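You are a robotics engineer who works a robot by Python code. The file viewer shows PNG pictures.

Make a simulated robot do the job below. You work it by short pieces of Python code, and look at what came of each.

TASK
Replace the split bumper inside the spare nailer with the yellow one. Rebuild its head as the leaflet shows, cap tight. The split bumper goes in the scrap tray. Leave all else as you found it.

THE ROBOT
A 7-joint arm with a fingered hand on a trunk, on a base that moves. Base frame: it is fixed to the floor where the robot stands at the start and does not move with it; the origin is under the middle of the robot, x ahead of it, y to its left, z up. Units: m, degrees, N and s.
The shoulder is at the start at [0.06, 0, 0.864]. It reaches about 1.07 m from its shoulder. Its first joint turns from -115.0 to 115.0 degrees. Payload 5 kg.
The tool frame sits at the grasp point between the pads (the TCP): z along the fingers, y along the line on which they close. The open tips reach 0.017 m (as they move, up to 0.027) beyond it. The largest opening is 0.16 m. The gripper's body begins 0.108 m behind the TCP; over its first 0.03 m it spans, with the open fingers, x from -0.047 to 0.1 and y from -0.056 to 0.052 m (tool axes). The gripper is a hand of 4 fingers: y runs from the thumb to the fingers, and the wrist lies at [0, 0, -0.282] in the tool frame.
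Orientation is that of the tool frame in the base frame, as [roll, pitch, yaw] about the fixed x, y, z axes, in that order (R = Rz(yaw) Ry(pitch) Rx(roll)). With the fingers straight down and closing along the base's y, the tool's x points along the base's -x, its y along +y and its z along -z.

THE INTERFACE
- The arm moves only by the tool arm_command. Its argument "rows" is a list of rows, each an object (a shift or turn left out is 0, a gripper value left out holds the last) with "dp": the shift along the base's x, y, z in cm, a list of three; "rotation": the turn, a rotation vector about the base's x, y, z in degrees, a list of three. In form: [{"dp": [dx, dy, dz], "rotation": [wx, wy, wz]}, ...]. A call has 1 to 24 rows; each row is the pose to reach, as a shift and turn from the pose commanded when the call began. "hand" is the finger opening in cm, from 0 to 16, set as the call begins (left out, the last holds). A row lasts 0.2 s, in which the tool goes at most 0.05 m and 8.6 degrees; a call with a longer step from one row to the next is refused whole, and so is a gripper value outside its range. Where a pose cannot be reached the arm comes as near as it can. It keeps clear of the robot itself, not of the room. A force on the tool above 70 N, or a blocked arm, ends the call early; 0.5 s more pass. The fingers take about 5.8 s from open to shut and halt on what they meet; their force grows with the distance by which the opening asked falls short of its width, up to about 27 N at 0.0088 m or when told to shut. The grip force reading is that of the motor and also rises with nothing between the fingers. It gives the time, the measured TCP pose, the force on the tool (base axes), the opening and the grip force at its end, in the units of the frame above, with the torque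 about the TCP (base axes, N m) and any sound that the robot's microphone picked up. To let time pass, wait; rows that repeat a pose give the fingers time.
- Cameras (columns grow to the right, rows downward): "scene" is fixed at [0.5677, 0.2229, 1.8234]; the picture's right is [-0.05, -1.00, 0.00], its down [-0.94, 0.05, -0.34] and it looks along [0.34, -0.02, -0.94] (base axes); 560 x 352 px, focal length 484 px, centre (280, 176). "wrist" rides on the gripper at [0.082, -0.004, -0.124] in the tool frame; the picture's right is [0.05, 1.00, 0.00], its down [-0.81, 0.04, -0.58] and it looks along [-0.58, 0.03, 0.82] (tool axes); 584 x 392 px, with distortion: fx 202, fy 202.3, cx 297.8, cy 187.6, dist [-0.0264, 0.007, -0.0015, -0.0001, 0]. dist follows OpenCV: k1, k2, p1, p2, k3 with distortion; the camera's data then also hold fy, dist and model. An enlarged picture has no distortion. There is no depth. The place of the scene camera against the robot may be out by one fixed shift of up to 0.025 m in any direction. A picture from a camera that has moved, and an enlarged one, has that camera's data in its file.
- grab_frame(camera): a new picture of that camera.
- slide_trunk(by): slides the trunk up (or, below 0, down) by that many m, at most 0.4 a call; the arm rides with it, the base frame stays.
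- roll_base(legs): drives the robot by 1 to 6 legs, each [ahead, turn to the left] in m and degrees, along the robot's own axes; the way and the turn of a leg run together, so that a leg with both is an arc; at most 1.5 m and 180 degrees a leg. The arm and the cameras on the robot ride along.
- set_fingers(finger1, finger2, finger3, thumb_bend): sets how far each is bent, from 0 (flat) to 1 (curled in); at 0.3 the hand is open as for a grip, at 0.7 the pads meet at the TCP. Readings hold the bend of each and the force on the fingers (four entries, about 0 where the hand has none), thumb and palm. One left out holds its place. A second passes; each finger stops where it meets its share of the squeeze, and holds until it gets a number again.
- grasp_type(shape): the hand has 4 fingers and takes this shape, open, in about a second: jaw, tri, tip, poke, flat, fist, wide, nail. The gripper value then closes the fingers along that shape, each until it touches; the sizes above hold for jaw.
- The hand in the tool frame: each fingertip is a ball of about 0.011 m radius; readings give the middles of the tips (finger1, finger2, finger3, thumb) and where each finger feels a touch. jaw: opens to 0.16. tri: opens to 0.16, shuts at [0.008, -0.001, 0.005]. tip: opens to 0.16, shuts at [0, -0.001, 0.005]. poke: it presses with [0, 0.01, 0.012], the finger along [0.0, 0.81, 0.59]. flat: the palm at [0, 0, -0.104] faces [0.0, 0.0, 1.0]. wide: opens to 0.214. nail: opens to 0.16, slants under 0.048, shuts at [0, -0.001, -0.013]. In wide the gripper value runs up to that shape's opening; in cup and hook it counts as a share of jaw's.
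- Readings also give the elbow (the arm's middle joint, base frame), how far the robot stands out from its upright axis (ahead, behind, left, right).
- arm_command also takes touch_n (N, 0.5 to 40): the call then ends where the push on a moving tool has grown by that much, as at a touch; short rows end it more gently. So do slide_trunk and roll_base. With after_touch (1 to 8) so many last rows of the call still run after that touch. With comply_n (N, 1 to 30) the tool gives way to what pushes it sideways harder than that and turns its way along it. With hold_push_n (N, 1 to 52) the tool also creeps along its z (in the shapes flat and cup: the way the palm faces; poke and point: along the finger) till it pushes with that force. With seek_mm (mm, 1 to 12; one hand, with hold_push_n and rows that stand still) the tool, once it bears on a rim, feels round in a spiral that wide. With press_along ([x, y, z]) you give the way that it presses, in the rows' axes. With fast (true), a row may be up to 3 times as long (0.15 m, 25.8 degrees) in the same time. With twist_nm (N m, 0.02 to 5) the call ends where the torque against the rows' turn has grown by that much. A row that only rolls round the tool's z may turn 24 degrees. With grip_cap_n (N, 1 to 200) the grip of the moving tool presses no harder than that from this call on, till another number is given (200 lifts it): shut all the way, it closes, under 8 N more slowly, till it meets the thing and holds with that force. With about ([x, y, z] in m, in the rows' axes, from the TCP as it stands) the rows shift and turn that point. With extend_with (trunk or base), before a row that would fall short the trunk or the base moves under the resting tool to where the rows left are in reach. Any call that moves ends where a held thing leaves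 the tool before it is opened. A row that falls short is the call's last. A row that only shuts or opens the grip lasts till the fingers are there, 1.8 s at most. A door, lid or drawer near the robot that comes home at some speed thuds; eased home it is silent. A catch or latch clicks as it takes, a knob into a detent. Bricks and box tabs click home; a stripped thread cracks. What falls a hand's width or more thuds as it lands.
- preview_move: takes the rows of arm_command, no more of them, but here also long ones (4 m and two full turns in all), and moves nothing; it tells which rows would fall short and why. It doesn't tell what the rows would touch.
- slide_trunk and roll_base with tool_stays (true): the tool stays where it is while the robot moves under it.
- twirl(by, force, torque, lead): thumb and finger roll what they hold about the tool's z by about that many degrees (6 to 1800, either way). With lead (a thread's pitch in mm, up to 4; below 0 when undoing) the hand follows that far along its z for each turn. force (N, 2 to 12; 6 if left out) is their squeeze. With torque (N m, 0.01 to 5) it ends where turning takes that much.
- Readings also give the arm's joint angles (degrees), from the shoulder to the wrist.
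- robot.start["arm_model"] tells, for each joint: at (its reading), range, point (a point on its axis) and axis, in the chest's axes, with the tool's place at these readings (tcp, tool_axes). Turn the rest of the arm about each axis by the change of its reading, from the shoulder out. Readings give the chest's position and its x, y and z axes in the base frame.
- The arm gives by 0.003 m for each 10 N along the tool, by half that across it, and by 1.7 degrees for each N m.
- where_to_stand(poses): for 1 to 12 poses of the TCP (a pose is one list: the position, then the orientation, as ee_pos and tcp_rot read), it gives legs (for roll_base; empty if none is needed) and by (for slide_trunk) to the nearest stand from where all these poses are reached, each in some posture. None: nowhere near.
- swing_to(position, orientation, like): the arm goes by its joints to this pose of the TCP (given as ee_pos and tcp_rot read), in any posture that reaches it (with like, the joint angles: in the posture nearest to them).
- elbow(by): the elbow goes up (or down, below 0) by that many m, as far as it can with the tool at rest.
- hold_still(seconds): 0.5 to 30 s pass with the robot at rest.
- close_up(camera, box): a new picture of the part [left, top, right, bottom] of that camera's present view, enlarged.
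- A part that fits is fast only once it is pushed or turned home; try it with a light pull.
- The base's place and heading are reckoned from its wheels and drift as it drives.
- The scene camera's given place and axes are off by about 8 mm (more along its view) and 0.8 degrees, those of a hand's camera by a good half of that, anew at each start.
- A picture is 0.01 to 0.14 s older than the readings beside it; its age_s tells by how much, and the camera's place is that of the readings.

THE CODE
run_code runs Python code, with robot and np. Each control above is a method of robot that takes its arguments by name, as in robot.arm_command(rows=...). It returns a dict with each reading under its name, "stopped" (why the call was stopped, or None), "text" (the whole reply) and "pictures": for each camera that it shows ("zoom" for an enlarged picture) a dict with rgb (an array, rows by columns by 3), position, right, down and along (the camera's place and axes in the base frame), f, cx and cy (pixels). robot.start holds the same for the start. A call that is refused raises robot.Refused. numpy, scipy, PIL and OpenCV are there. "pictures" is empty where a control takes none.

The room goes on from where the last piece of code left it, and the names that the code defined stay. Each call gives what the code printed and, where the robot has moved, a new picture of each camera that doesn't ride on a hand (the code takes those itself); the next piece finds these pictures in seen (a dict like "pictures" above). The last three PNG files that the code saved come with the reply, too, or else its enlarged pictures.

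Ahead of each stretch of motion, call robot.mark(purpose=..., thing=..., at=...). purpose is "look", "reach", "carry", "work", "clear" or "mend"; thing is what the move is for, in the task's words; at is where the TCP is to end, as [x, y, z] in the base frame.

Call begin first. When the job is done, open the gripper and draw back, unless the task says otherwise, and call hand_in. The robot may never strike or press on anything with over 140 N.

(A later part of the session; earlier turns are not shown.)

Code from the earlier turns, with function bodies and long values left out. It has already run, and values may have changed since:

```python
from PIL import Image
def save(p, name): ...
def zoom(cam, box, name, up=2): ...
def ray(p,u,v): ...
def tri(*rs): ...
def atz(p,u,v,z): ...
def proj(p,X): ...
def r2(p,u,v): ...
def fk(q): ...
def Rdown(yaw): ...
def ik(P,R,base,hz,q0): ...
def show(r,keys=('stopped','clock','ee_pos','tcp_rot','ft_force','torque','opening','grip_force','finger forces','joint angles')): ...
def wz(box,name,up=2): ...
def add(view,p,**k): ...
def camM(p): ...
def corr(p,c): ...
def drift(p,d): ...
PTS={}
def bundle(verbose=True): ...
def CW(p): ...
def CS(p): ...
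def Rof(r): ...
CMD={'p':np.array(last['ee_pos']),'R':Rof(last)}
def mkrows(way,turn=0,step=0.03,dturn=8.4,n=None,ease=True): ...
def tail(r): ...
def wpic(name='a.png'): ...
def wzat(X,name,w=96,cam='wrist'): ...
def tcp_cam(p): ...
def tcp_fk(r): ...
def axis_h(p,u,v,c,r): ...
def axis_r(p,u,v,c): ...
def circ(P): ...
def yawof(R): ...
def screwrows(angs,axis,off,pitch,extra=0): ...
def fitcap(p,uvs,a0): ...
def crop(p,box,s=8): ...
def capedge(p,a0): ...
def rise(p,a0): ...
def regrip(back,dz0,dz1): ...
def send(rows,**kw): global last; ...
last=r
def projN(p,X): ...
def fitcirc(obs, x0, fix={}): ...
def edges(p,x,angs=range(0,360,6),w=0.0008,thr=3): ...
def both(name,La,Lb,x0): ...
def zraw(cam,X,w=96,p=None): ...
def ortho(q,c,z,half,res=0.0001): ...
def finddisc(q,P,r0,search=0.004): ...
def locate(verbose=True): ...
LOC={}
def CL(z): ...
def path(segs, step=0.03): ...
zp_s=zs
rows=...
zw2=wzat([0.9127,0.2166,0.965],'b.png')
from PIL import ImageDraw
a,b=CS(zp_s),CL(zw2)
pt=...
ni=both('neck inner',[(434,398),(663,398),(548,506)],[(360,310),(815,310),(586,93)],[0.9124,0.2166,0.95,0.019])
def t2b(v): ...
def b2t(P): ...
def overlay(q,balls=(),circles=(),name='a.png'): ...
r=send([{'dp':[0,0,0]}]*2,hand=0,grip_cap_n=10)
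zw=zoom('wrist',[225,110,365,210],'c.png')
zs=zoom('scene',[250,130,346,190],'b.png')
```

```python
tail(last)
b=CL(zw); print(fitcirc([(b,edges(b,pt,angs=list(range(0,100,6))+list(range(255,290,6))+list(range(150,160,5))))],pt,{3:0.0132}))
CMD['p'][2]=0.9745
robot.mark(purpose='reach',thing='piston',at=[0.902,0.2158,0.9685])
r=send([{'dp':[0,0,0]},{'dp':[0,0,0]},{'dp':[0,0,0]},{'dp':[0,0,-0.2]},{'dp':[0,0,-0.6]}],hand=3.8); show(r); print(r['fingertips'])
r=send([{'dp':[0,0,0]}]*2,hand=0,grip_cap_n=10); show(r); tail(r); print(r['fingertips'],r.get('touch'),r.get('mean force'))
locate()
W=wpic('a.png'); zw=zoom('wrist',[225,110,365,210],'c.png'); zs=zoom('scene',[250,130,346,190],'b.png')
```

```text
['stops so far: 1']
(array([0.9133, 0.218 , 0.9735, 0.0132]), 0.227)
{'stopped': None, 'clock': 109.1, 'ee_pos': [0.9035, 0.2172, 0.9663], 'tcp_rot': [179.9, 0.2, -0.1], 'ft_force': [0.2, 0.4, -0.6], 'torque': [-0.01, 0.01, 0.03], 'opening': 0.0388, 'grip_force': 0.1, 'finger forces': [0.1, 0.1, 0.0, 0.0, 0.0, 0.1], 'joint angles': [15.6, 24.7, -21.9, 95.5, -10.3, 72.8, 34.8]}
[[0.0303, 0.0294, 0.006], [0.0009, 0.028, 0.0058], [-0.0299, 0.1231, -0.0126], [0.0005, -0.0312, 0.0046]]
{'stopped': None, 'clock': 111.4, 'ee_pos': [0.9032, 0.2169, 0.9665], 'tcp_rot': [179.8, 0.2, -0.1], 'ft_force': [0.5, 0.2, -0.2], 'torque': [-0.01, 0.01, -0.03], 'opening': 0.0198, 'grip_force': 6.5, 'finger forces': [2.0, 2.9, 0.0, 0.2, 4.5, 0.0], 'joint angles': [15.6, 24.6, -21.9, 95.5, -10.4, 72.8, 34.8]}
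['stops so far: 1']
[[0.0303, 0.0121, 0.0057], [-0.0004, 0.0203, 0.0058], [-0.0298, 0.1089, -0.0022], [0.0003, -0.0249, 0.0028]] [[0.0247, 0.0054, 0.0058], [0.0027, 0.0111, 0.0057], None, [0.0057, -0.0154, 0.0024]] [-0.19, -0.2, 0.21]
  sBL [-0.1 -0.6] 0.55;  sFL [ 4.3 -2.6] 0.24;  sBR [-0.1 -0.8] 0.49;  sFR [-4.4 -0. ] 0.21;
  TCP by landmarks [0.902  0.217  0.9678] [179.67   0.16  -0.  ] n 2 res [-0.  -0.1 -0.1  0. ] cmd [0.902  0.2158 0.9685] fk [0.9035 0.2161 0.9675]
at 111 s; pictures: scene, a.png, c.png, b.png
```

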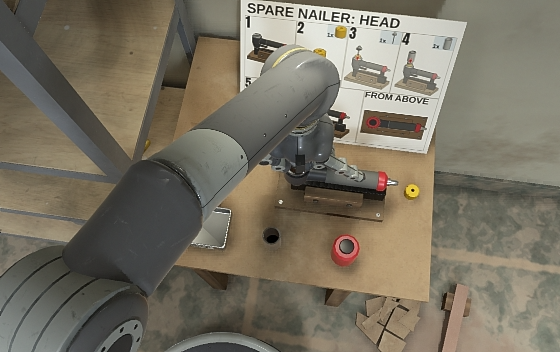

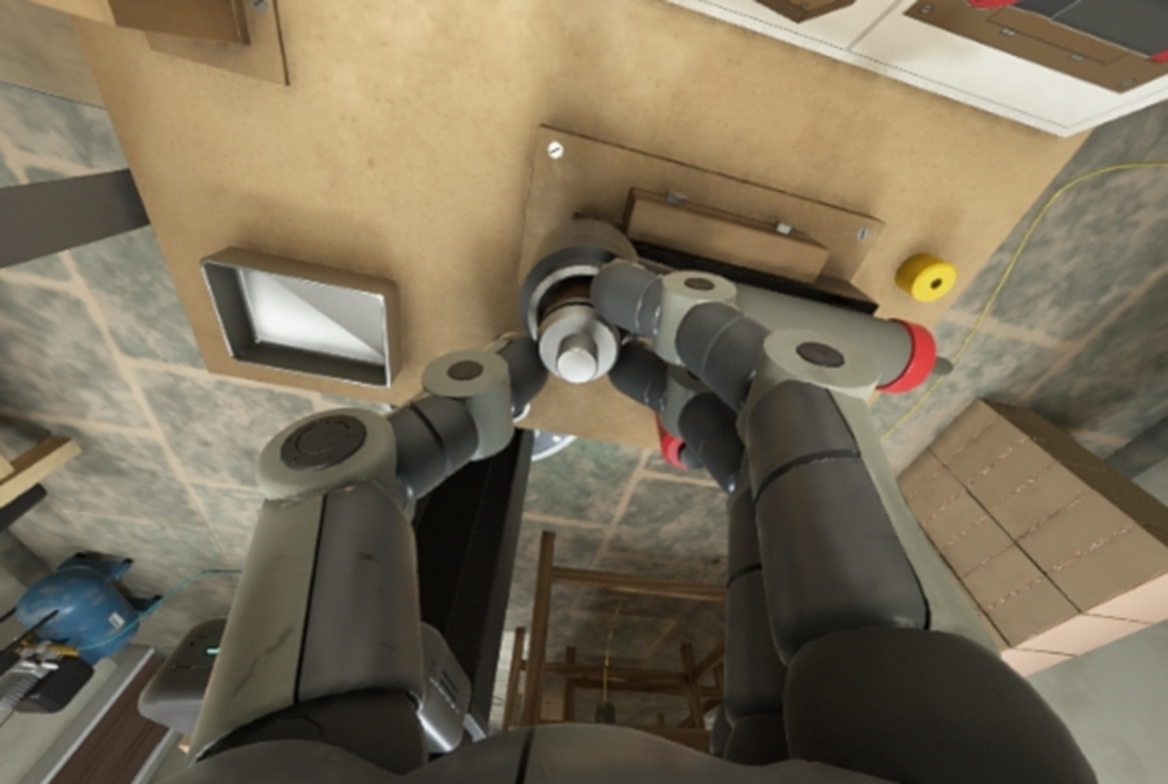

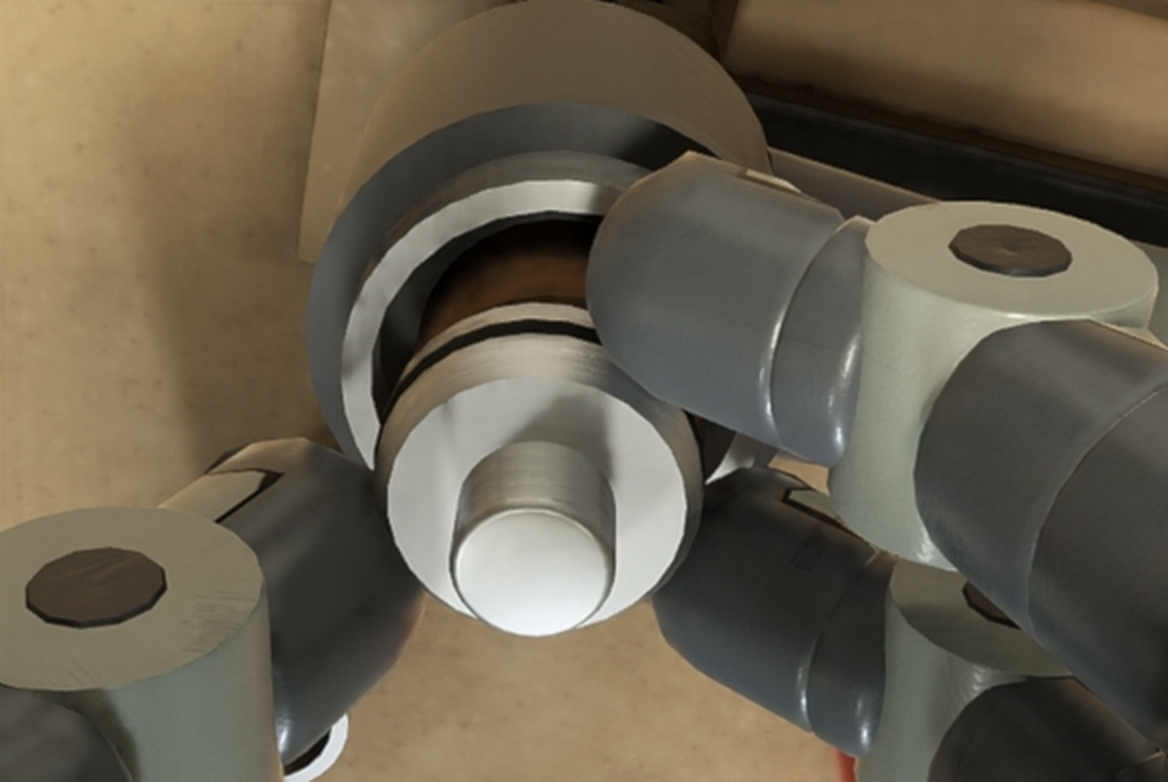

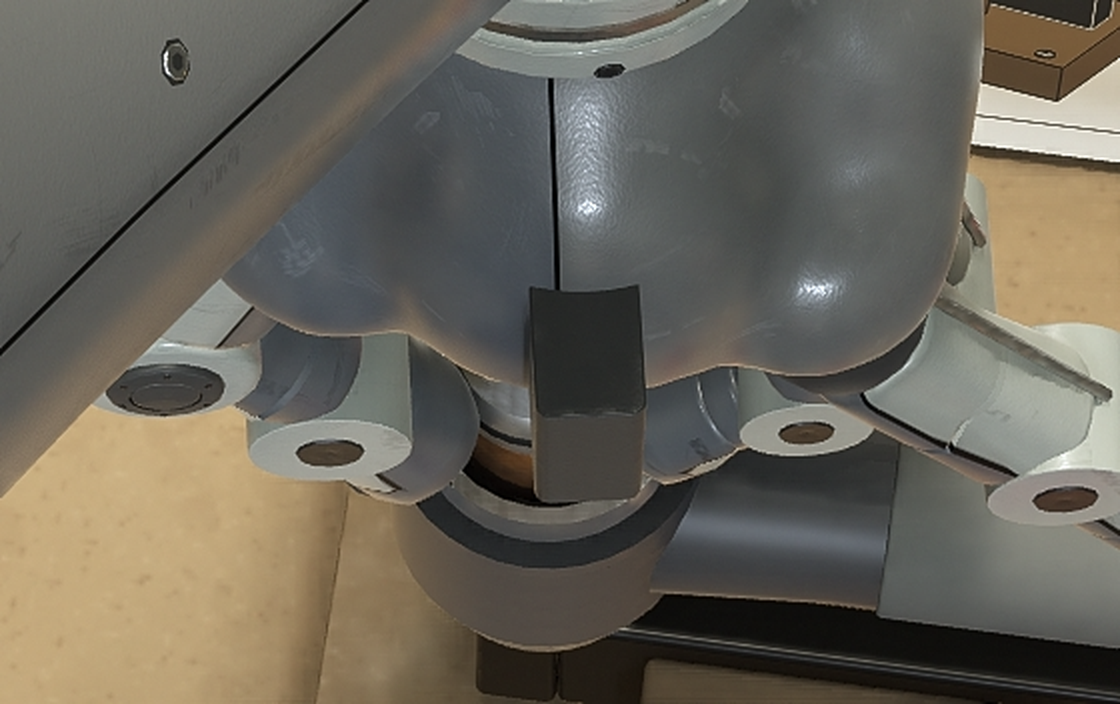

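```python
zp_grip=zw; p_grip=dict(p=CMD['p'].copy(),loc=LOC['p'].copy(),R=LOC['R'].copy())
b=CL(zw); x,e=fitcirc([(b,edges(b,[0.9133,0.218,0.974,0.0132],angs=list(range(-140,140,6))))],pt,{3:0.0132}); print(x,e,b2t(x[:3]))
robot.mark(purpose='carry',thing='piston',at=[1.011,0.4185,0.893])
r=send([{'dp':[0,0,z]} for z in (0.2,0.5,1.0,1.5,2.0,2.5)],touch_n=5); show(r); tail(r)
zw=zoom('wrist',[225,100,365,200],'c.png'); zs=zoom('scene',[250,130,346,190],'b.png')
```

```text
[0.913  0.2185 0.9741 0.0132] 0.053 [ 0.0109 -0.0014 -0.0064]
{'stopped': None, 'clock': 113.0, 'ee_pos': [0.9033, 0.2162, 0.9927], 'tcp_rot': [179.8, 0.1, -0.1], 'ft_force': [0.2, -0.3, -0.2], 'torque': [0.01, 0.01, 0.0], 'opening': 0.0198, 'grip_force': 7.2, 'finger forces': [2.1, 2.7, 0.1, 0.1, 4.7, 0.0], 'joint angles': [15.3, 23.3, -22.3, 93.6, -12.4, 76.7, 33.9]}
['stops so far: 1']
at 113 s; pictures: scene, c.png, b.png
```

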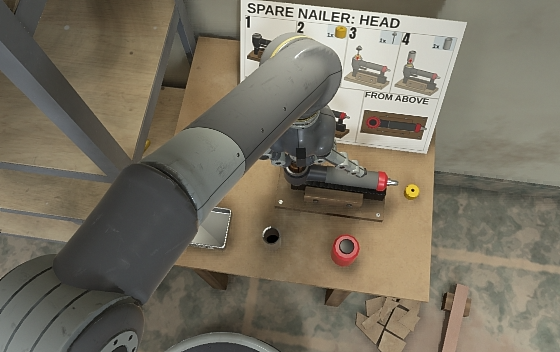

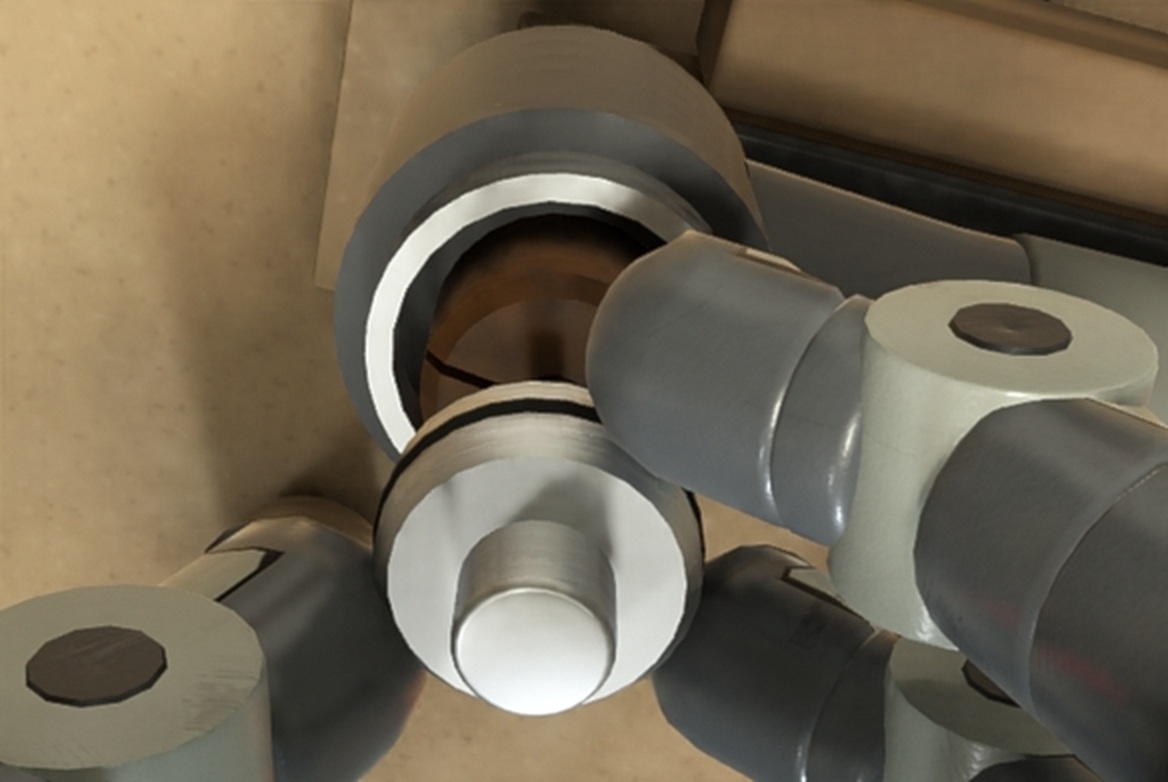

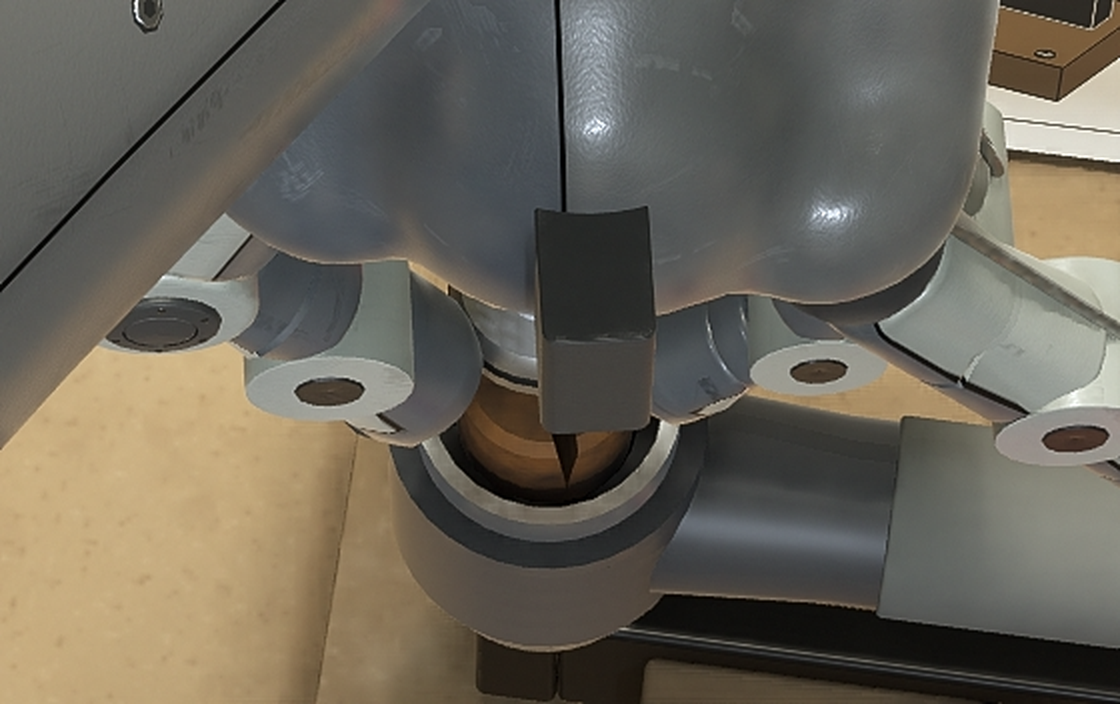

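```python
r=send([{'dp':[0,0,z]} for z in (0.6,1.8,3.2,4.6,5.8,6.5)]); show(r); tail(r)
locate()
zw=zoom('wrist',[240,100,340,167],'c.png'); zs=zoom('scene',[250,120,346,180],'b.png'); zw2=zoom('wrist',[240,135,340,202],'a.png')
```

```text
{'stopped': None, 'clock': 114.7, 'ee_pos': [0.9033, 0.2173, 1.0567], 'tcp_rot': [179.8, 0.1, -0.1], 'ft_force': [-0.3, -0.1, -0.1], 'torque': [0.0, -0.03, 0.0], 'opening': 0.0198, 'grip_force': 7.6, 'finger forces': [2.2, 2.6, 0.0, 0.1, 4.8, 0.1], 'joint angles': [15.0, 20.6, -23.0, 87.7, -17.5, 87.3, 31.1]}
['stops so far: 1']
  sBL [-0.4 -2.1] 0.52;  sFL [ 4.6 -1.5] 0.2;  sBR [-0.7 -2.8] 0.5;  sFR [1.6 2.8] 0.14;  sSt [-0.5 -1.5] 0.53;
  TCP by landmarks [0.9022 0.217  1.0576] [179.72   0.09  -0.07] n 3 res [-0.4  0.6 -0.2 -0.4  0.3 -0.4] cmd [0.902  0.2158 1.0585] fk [0.9034 0.2158 1.0564]
at 115 s; pictures: scene, c.png, b.png, a.png
```

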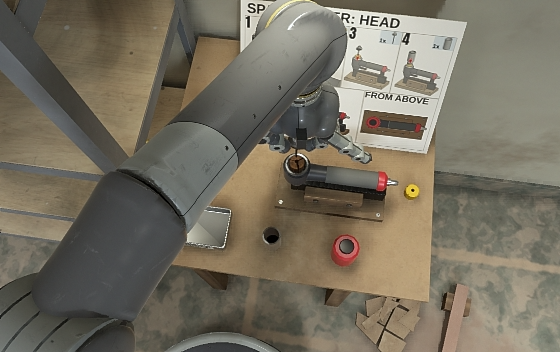

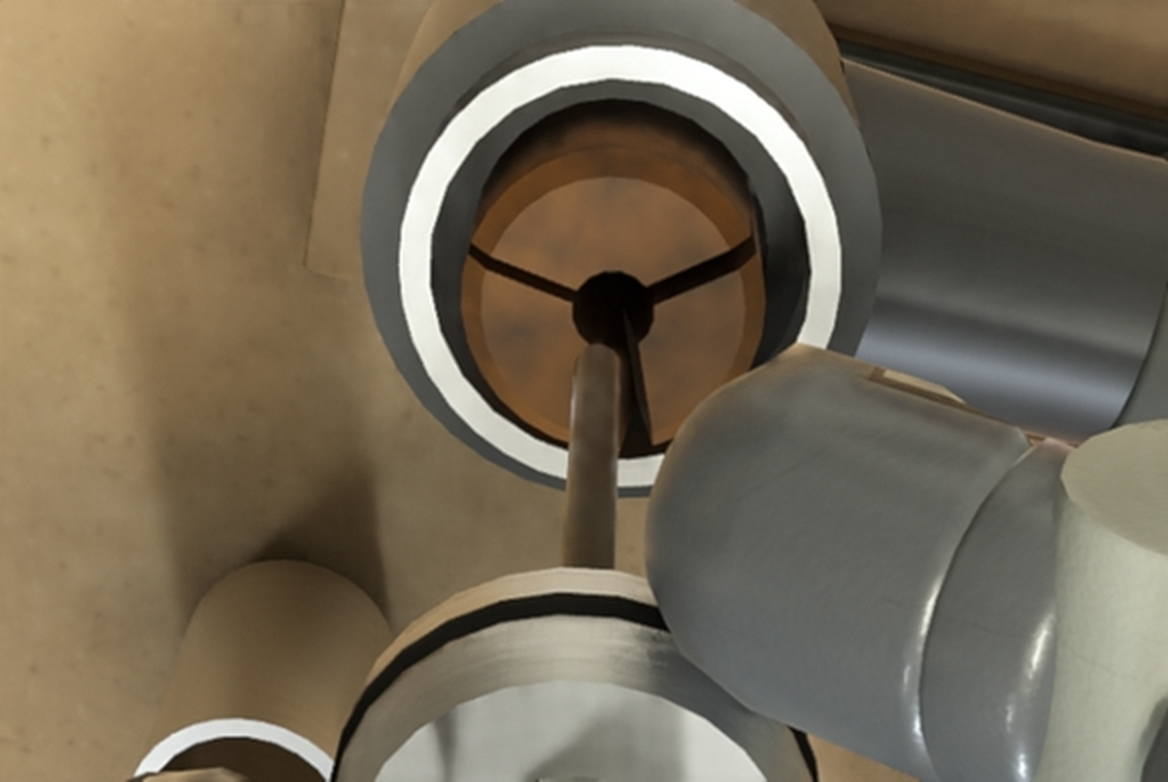

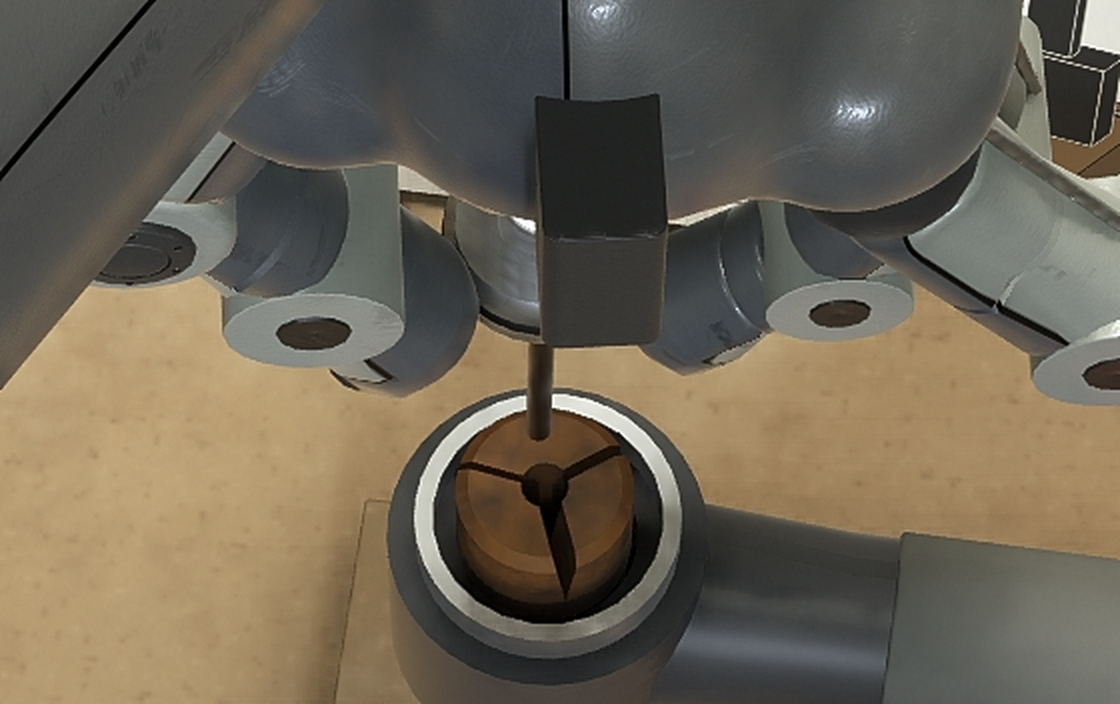

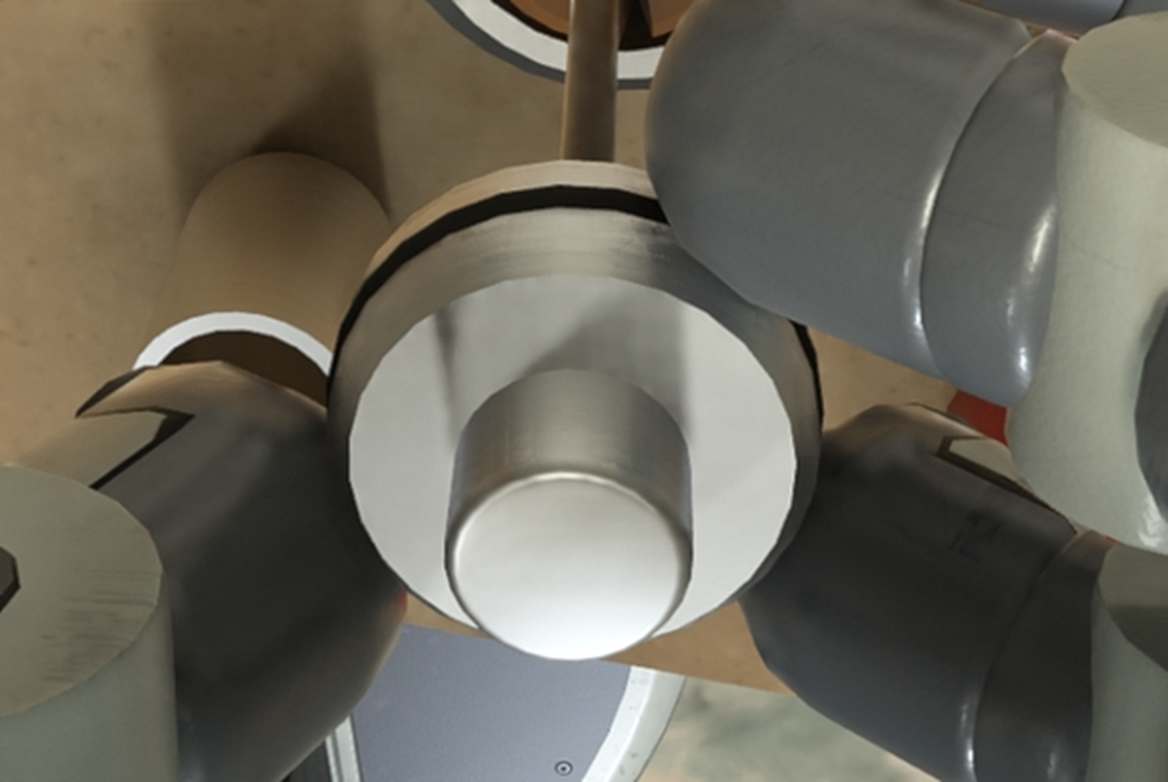

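```python
a,b=CS(zs),CL(zw)
tip,e=tri(r2(a,539,429),r2(b,596,365)); tip_t=b2t(tip); print('tip',tip,e,tip_t)
bh,e=tri(r2(a,544,484),r2(b,613,311)); print('bumper hole',bh,e)
bo=both('bumper',[(456,487),(633,487),(544,408),(540,572)],[(461,297),(765,297),(614,141),(613,452)],[0.9124,0.2166,0.96,0.014])
hh=both('hole',[(521,484),(567,484),(544,463)],[(573,311),(654,311),(613,271)],[0.9124,0.2166,0.96,0.004])
b2=CL(zw2); x,e=fitcirc([(b2,edges(b2,np.r_[t2b([0.0109,-0.0014,-0.0064]),0.0132],angs=list(range(-140,140,6))))],np.r_[t2b([0.0109,-0.0014,-0.0064]),0.0132],{3:0.0132}); print(x,e,b2t(x[:3])); RODL=np.linalg.norm(x[:3]-tip); print(RODL)
print('rod r',axis_r(b,570,450,tip),axis_r(b,617,450,tip))
H=PTS['hole']; tgt=CMD['p']+(H+[0,0,0.012]-tip); print(H,tgt)
rows=path([([[0.93,0.27,1.06],[0.975,0.352,1.045],[tgt[0]-0.004,tgt[1]-0.008,1.01],tgt],0,0.028)])
print(len(rows),robot.preview_move(rows=rows)['text'])
robot.mark(purpose='carry',thing='piston',at=[float(tgt[0]),float(tgt[1]),0.893])
r=send(rows); show(r); tail(r)
locate()
W=wpic('a.png'); zw=zoom('wrist',[240,100,340,167],'c.png'); zs=wzat(H,'b.png',cam='scene')
```

```text
tip [0.9151 0.2186 0.982 ] [0.0001, 0.0001] [ 0.0131 -0.002   0.0755]
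bumper hole [0.9136 0.2175 0.9628] [0.0001, 0.0001]
bumper [0.9136 0.2174 0.9605 0.0145] 0.236
hole [0.9135 0.2174 0.9627 0.0038] 0.093
[0.9126 0.2184 1.0634 0.0132] 0.069 [ 0.0104 -0.0014 -0.0059]
0.08140947297808548
rod r -0.0018 0.0019
[1.0224 0.4195 0.8871] [1.0092 0.4167 0.9755]
12 every row is in reach
fingertips at the last pose, as now bent (base frame): [[1.04, 0.405, 0.968], [1.01, 0.398, 0.968], [0.98, 0.31, 0.976], [1.01, 0.442, 0.971]]
{'stopped': None, 'clock': 117.5, 'ee_pos': [1.0109, 0.4179, 0.975], 'tcp_rot': [-179.8, 0.0, 0.0], 'ft_force': [-0.1, -0.2, -0.2], 'torque': [0.01, 0.01, -0.02], 'opening': 0.0176, 'grip_force': 7.4, 'finger forces': [2.2, 3.5, 0.0, 0.0, 5.4, 0.0], 'joint angles': [-1.5, 30.4, -17.0, 84.7, -12.7, 78.3, 56.2]}
['stops so far: 1']
  sBL [-0.3 -0.6] 0.3;  sFL [-0.3 -4. ] 0.17;  sBR [-0.3 -0.4] 0.45;  sFR [-0.3  1.9] 0.15;  sSt [-1.8  1.2] 0.2;
  TCP by landmarks [1.0092 0.418  0.9753] [-179.88   -0.04   -0.06] n 1 res [-0. -0.] cmd [1.0092 0.4167 0.9755] fk [1.0105 0.4174 0.9743]
at 117 s; pictures: scene, a.png, c.png, b.png
```

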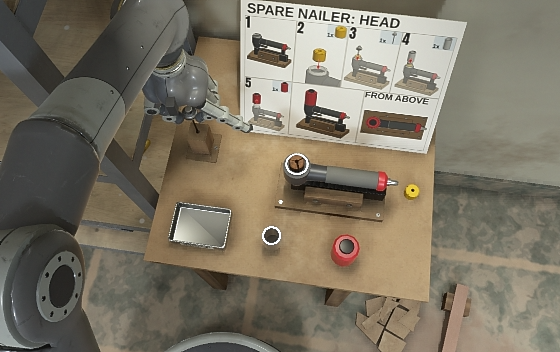

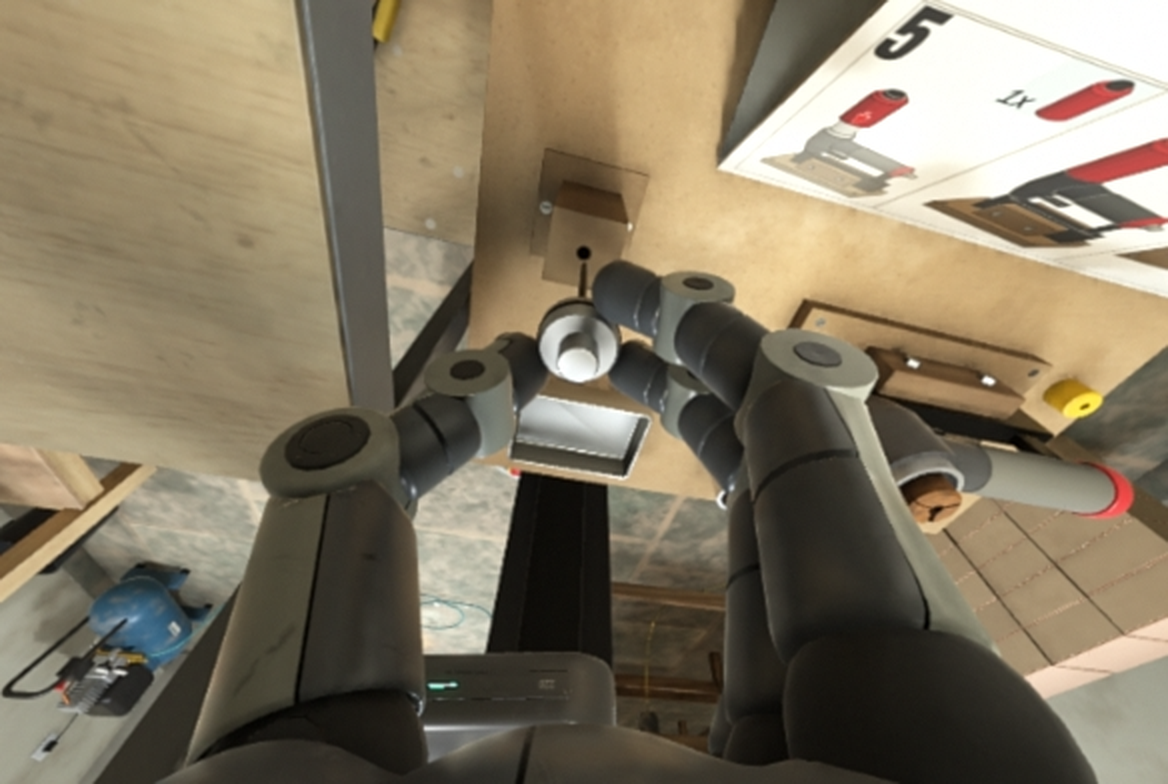

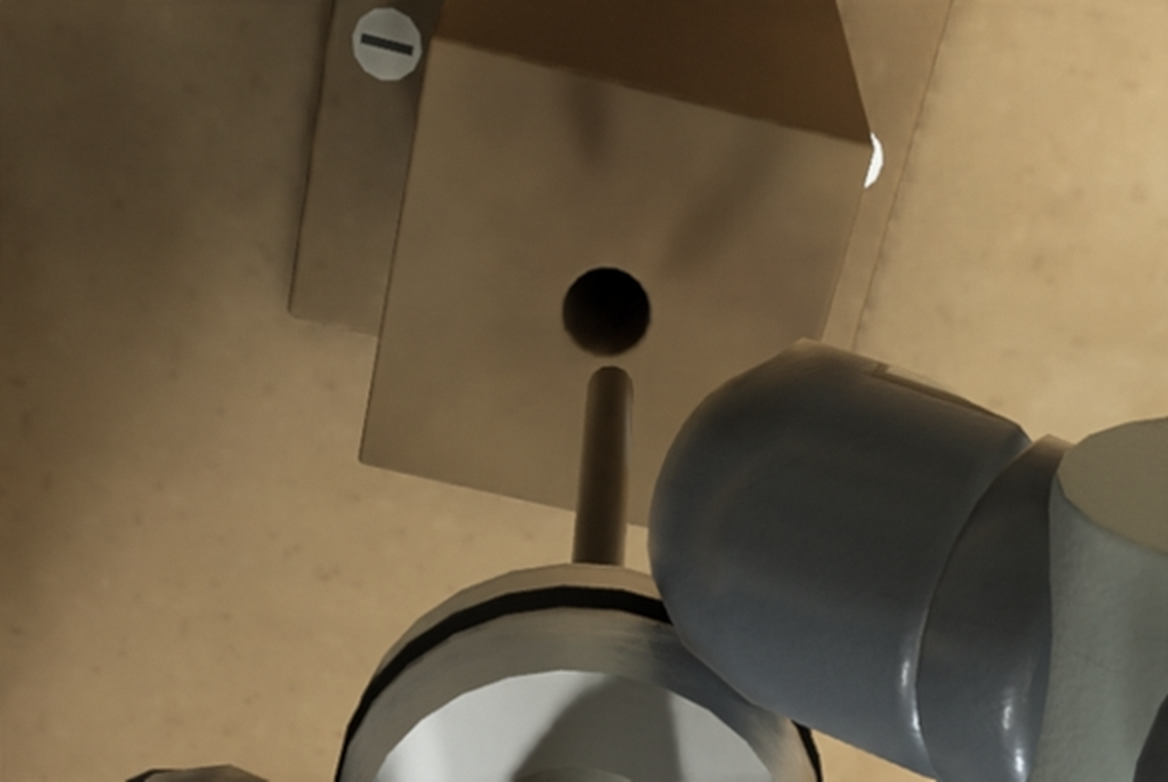

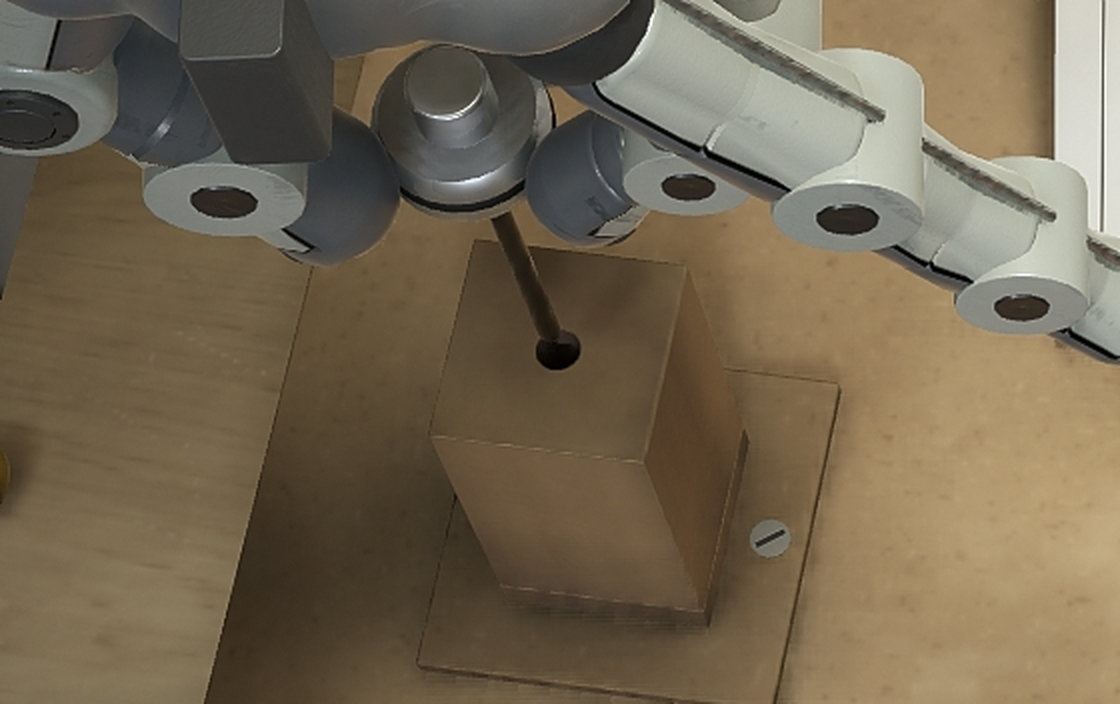

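```python
a,b=CS(zs),CL(zw)
tip,e=tri(r2(a,551,335),r2(b,610,387)); print('tip',tip,e,b2t(tip))
h,e=tri(r2(a,558,349),r2(b,606,311)); print('hole',h,e); d=h-tip; print(d)
head=t2b([0.0106,-0.0012,-0.0055]); print(h-head)
assert np.linalg.norm(d[:2])<0.005
dx,dy=float(d[0]*100),float(d[1]*100); hx,hy=[float(v*100) for v in (h-head)[:2]]
zs_=[0.3,0.8,1.3,1.8,2.3,2.8]
rows=[{'dp':[dx,dy,-z]} for z in zs_]
r=send(rows,touch_n=3); show(r); tail(r)
zw=zoom('wrist',[240,120,340,187],'c.png'); zs=wzat(H,'b.png',cam='scene')
```

```text
tip [1.0198 0.4189 0.8981] [0.0, 0.0] [ 0.0105 -0.0008  0.0772]
hole [1.0227 0.4197 0.8865] [0.0001, 0.0001]
[ 0.0029  0.0008 -0.0116]
[ 0.0029  0.0005 -0.0943]
{'stopped': None, 'clock': 119.0, 'ee_pos': [1.0132, 0.4191, 0.9463], 'tcp_rot': [-179.8, 0.1, 0.0], 'ft_force': [0.1, -0.8, -0.6], 'torque': [-0.03, -0.02, 0.01], 'opening': 0.0174, 'grip_force': 7.3, 'finger forces': [2.2, 3.6, 0.0, 0.1, 5.5, 0.0], 'joint angles': [-1.4, 32.3, -16.6, 86.1, -10.7, 74.3, 57.3]}
['stops so far: 1']
at 119 s; pictures: scene, c.png, b.png
```

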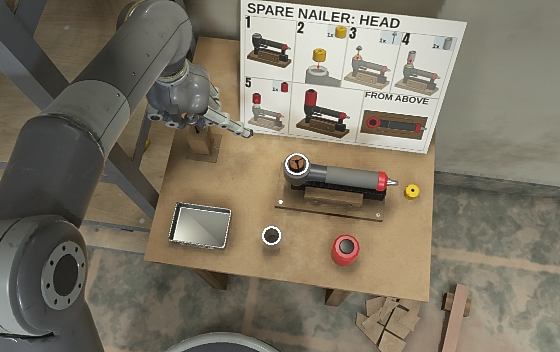

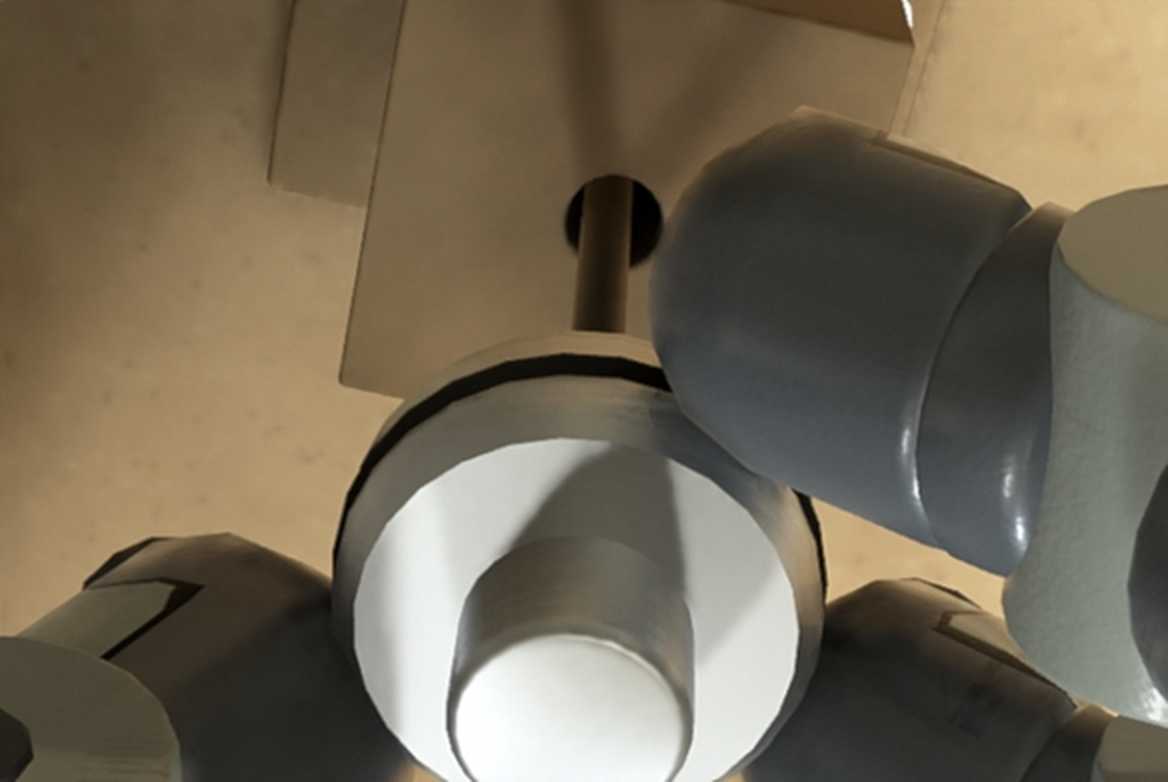

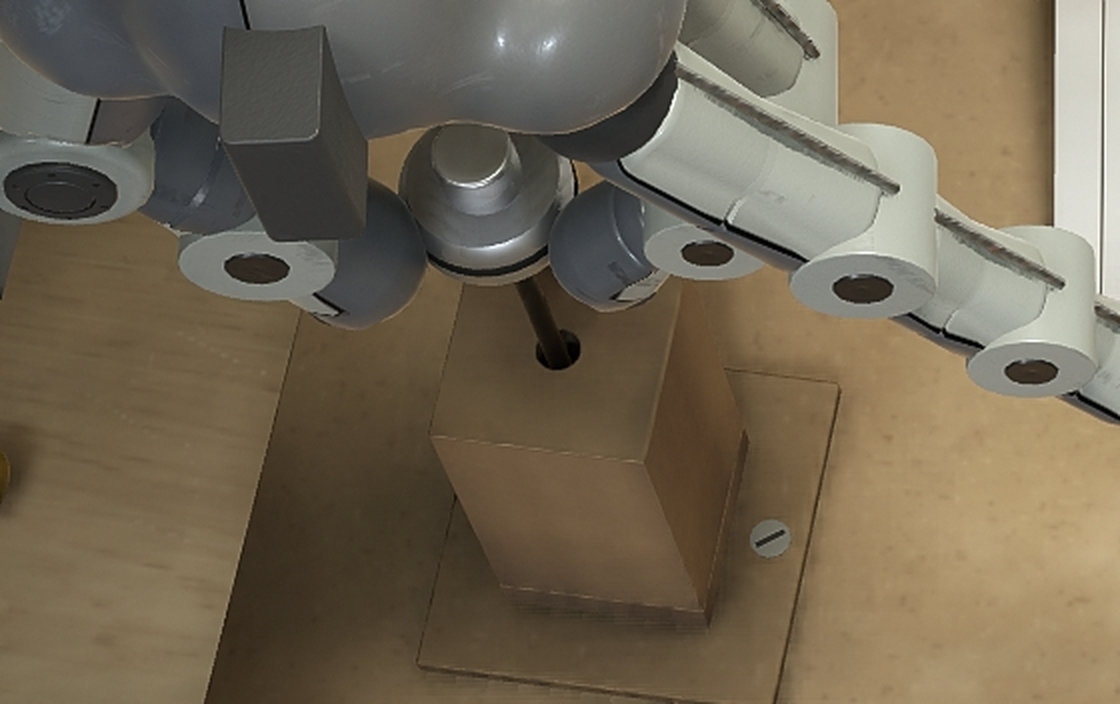

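```python
r=send([{'dp':[0,-0.06,-z]} for z in (0.5,1.0,1.5,2.0,2.5,3.0,3.5,3.9,4.2,4.4,4.6,4.8,5.0,5.2,5.4,5.6,5.8)],touch_n=2.5); show(r); tail(r); print(r['fingertips'],r.get('touch'),CMD['p'])
locate()
zw=zoom('wrist',[225,110,365,210],'c.png'); zs=wzat(H,'b.png',cam='scene')
```

```text
{'stopped': "stopped in row 14: the force on the tool changed by as much as was asked; the commanded pose now lies on the row's line, as far along as the tool got", 'clock': 122.3, 'ee_pos': [1.0128, 0.4176, 0.8988], 'tcp_rot': [-179.8, 0.0, 0.0], 'ft_force': [0.7, 0.0, 0.9], 'torque': [-0.01, 0.0, 0.0], 'opening': 0.0177, 'grip_force': 7.1, 'finger forces': [2.7, 3.9, 0.0, 0.1, 5.7, 0.0], 'joint angles': [-0.9, 35.3, -16.1, 88.6, -7.3, 67.5, 58.6]}
['stops so far: 1', "stopped in row 14: the force on the tool changed by as much as was asked; the commanded pose now lies on the row's line, as far along as the tool got"]
[[0.0303, 0.0121, 0.0057], [-0.0004, 0.0203, 0.0058], [-0.0306, 0.1082, -0.0023], [0.0004, -0.0239, 0.0044]] [[0.0239, 0.0072, 0.0079], [0.0046, 0.0122, 0.0081], None, [0.005, -0.0145, 0.0042]] [1.0122 0.4169 0.8986]
  sBL [-0.2 -1.5] 0.3;  sFL [2.7 1.4] 0.19;  sBR [-0.6 -2. ] 0.39;  sFR [-4.4 -3.3] 0.14;  sSt [1.5 4.1] 0.18;
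  TCP by landmarks [1.0117 0.4167 0.8994] [-179.93   -0.23   -0.06] n 0 res [] cmd [1.0122 0.4169 0.8986] fk [1.0139 0.417  0.8983]
at 122 s; pictures: scene, c.png, b.png
```

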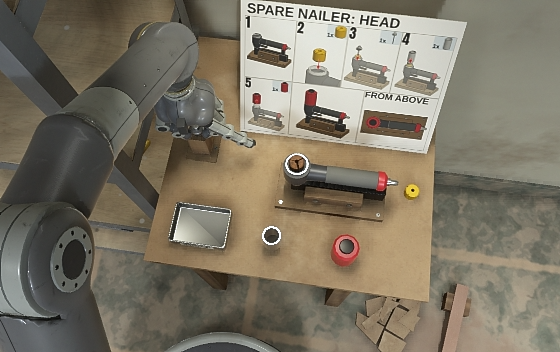

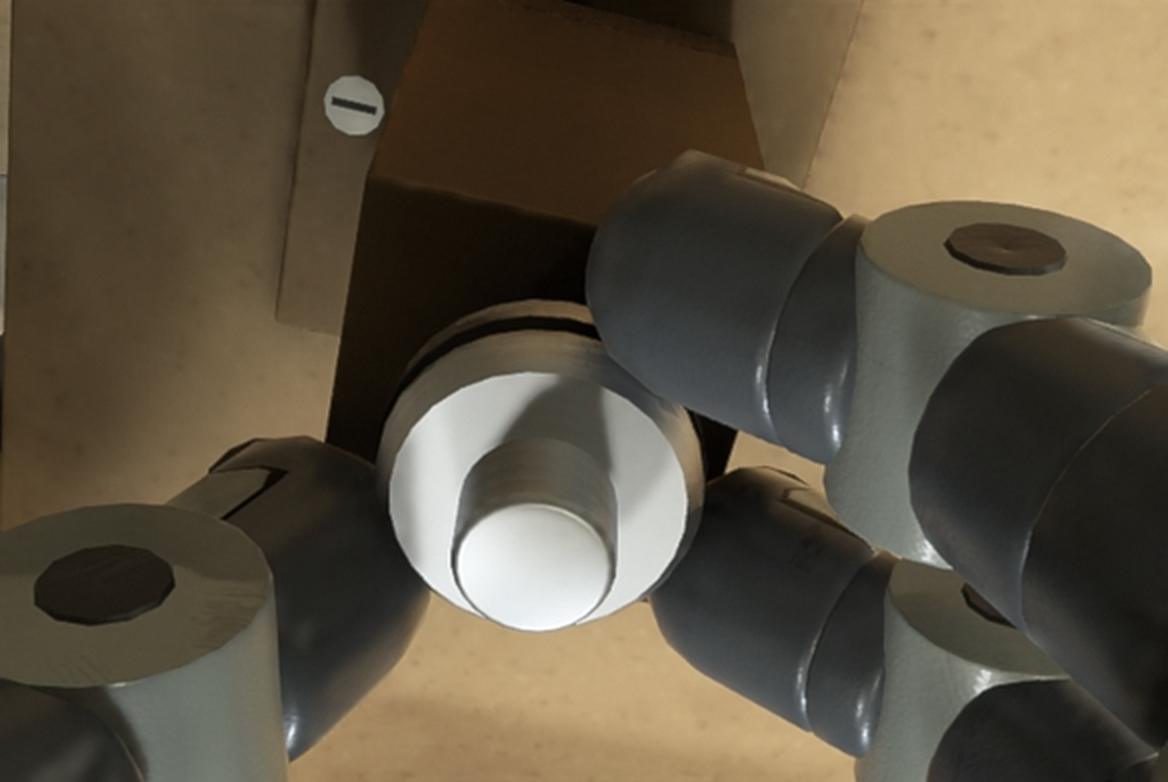

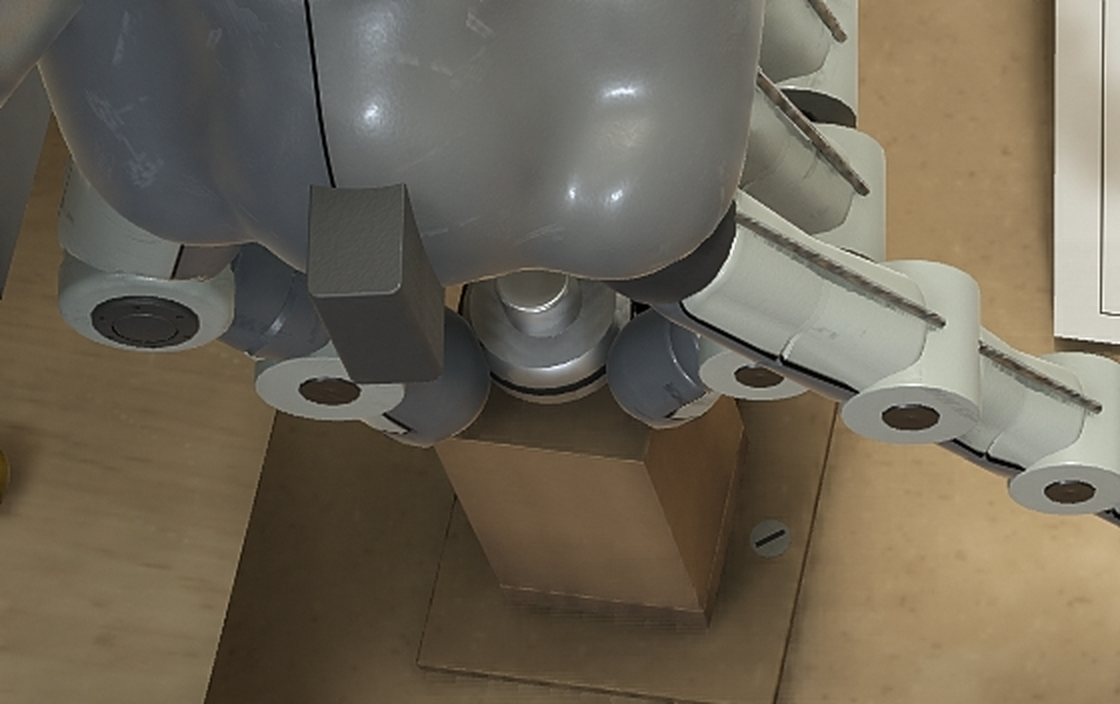

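```python
p_down=dict(p=CMD['p'].copy()); DZ=0.0044
robot.mark(purpose='clear',thing='piston',at=[1.012,0.417,0.94])
r=send([{'dp':[0,0,0.05]}]*4,hand=4.6); show(r); tail(r)
zw0=zoom('wrist',[225,110,365,210],'a.png')
assert r['opening']>0.04
robot.mark(purpose='reach',thing='split bumper',at=[0.9025,0.2155,0.964])
rows=path([([[1.012,0.417,0.94]],0,0.02),([[1.0,0.395,0.98],[0.96,0.32,1.01],[0.915,0.237,1.012],[0.9025,0.2155,1.0]],0,0.032)])
r=send(rows); show(r); tail(r)
locate()
zw=wzat([0.9127,0.2166,0.955],'c.png'); zs=wzat(H,'b.png',cam='scene'); zps=zs
```

```text
{'stopped': None, 'clock': 124.0, 'ee_pos': [1.0138, 0.4177, 0.9002], 'tcp_rot': [-179.8, 0.0, 0.0], 'ft_force': [-0.3, -0.3, -0.2], 'torque': [0.0, -0.02, 0.0], 'opening': 0.0458, 'grip_force': 0.1, 'finger forces': [0.1, 0.0, 0.0, 0.0, 0.0, 0.0], 'joint angles': [-0.9, 35.2, -16.1, 88.5, -7.4, 67.7, 58.6]}
['stops so far: 1']
{'stopped': None, 'clock': 127.3, 'ee_pos': [0.9034, 0.2168, 0.9998], 'tcp_rot': [179.9, -0.1, -0.1], 'ft_force': [0.2, 0.9, 0.7], 'torque': [-0.06, -0.02, 0.0], 'opening': 0.0461, 'grip_force': 0.1, 'finger forces': [0.0, 0.0, 0.1, 0.1, 0.1, 0.0], 'joint angles': [15.1, 22.9, -22.7, 93.2, -12.4, 77.6, 33.4]}
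['stops so far: 1']
  sBL [-1.9  0.6] 0.52;  sFL [2.  0.3] 0.23;  sBR [-2.1 -0.3] 0.49;  sFR [1.6 4.2] 0.19;  sSt [-1.9  1.3] 0.28;
  TCP by landmarks [0.9028 0.2167 1.0004] [179.97  -0.07   0.02] n 2 res [ 0.2 -0.1 -0.2 -0.2] cmd [0.9025 0.2155 1.    ] fk [0.9038 0.2165 0.9988]
at 127 s; pictures: scene, a.png, c.png, b.png
```

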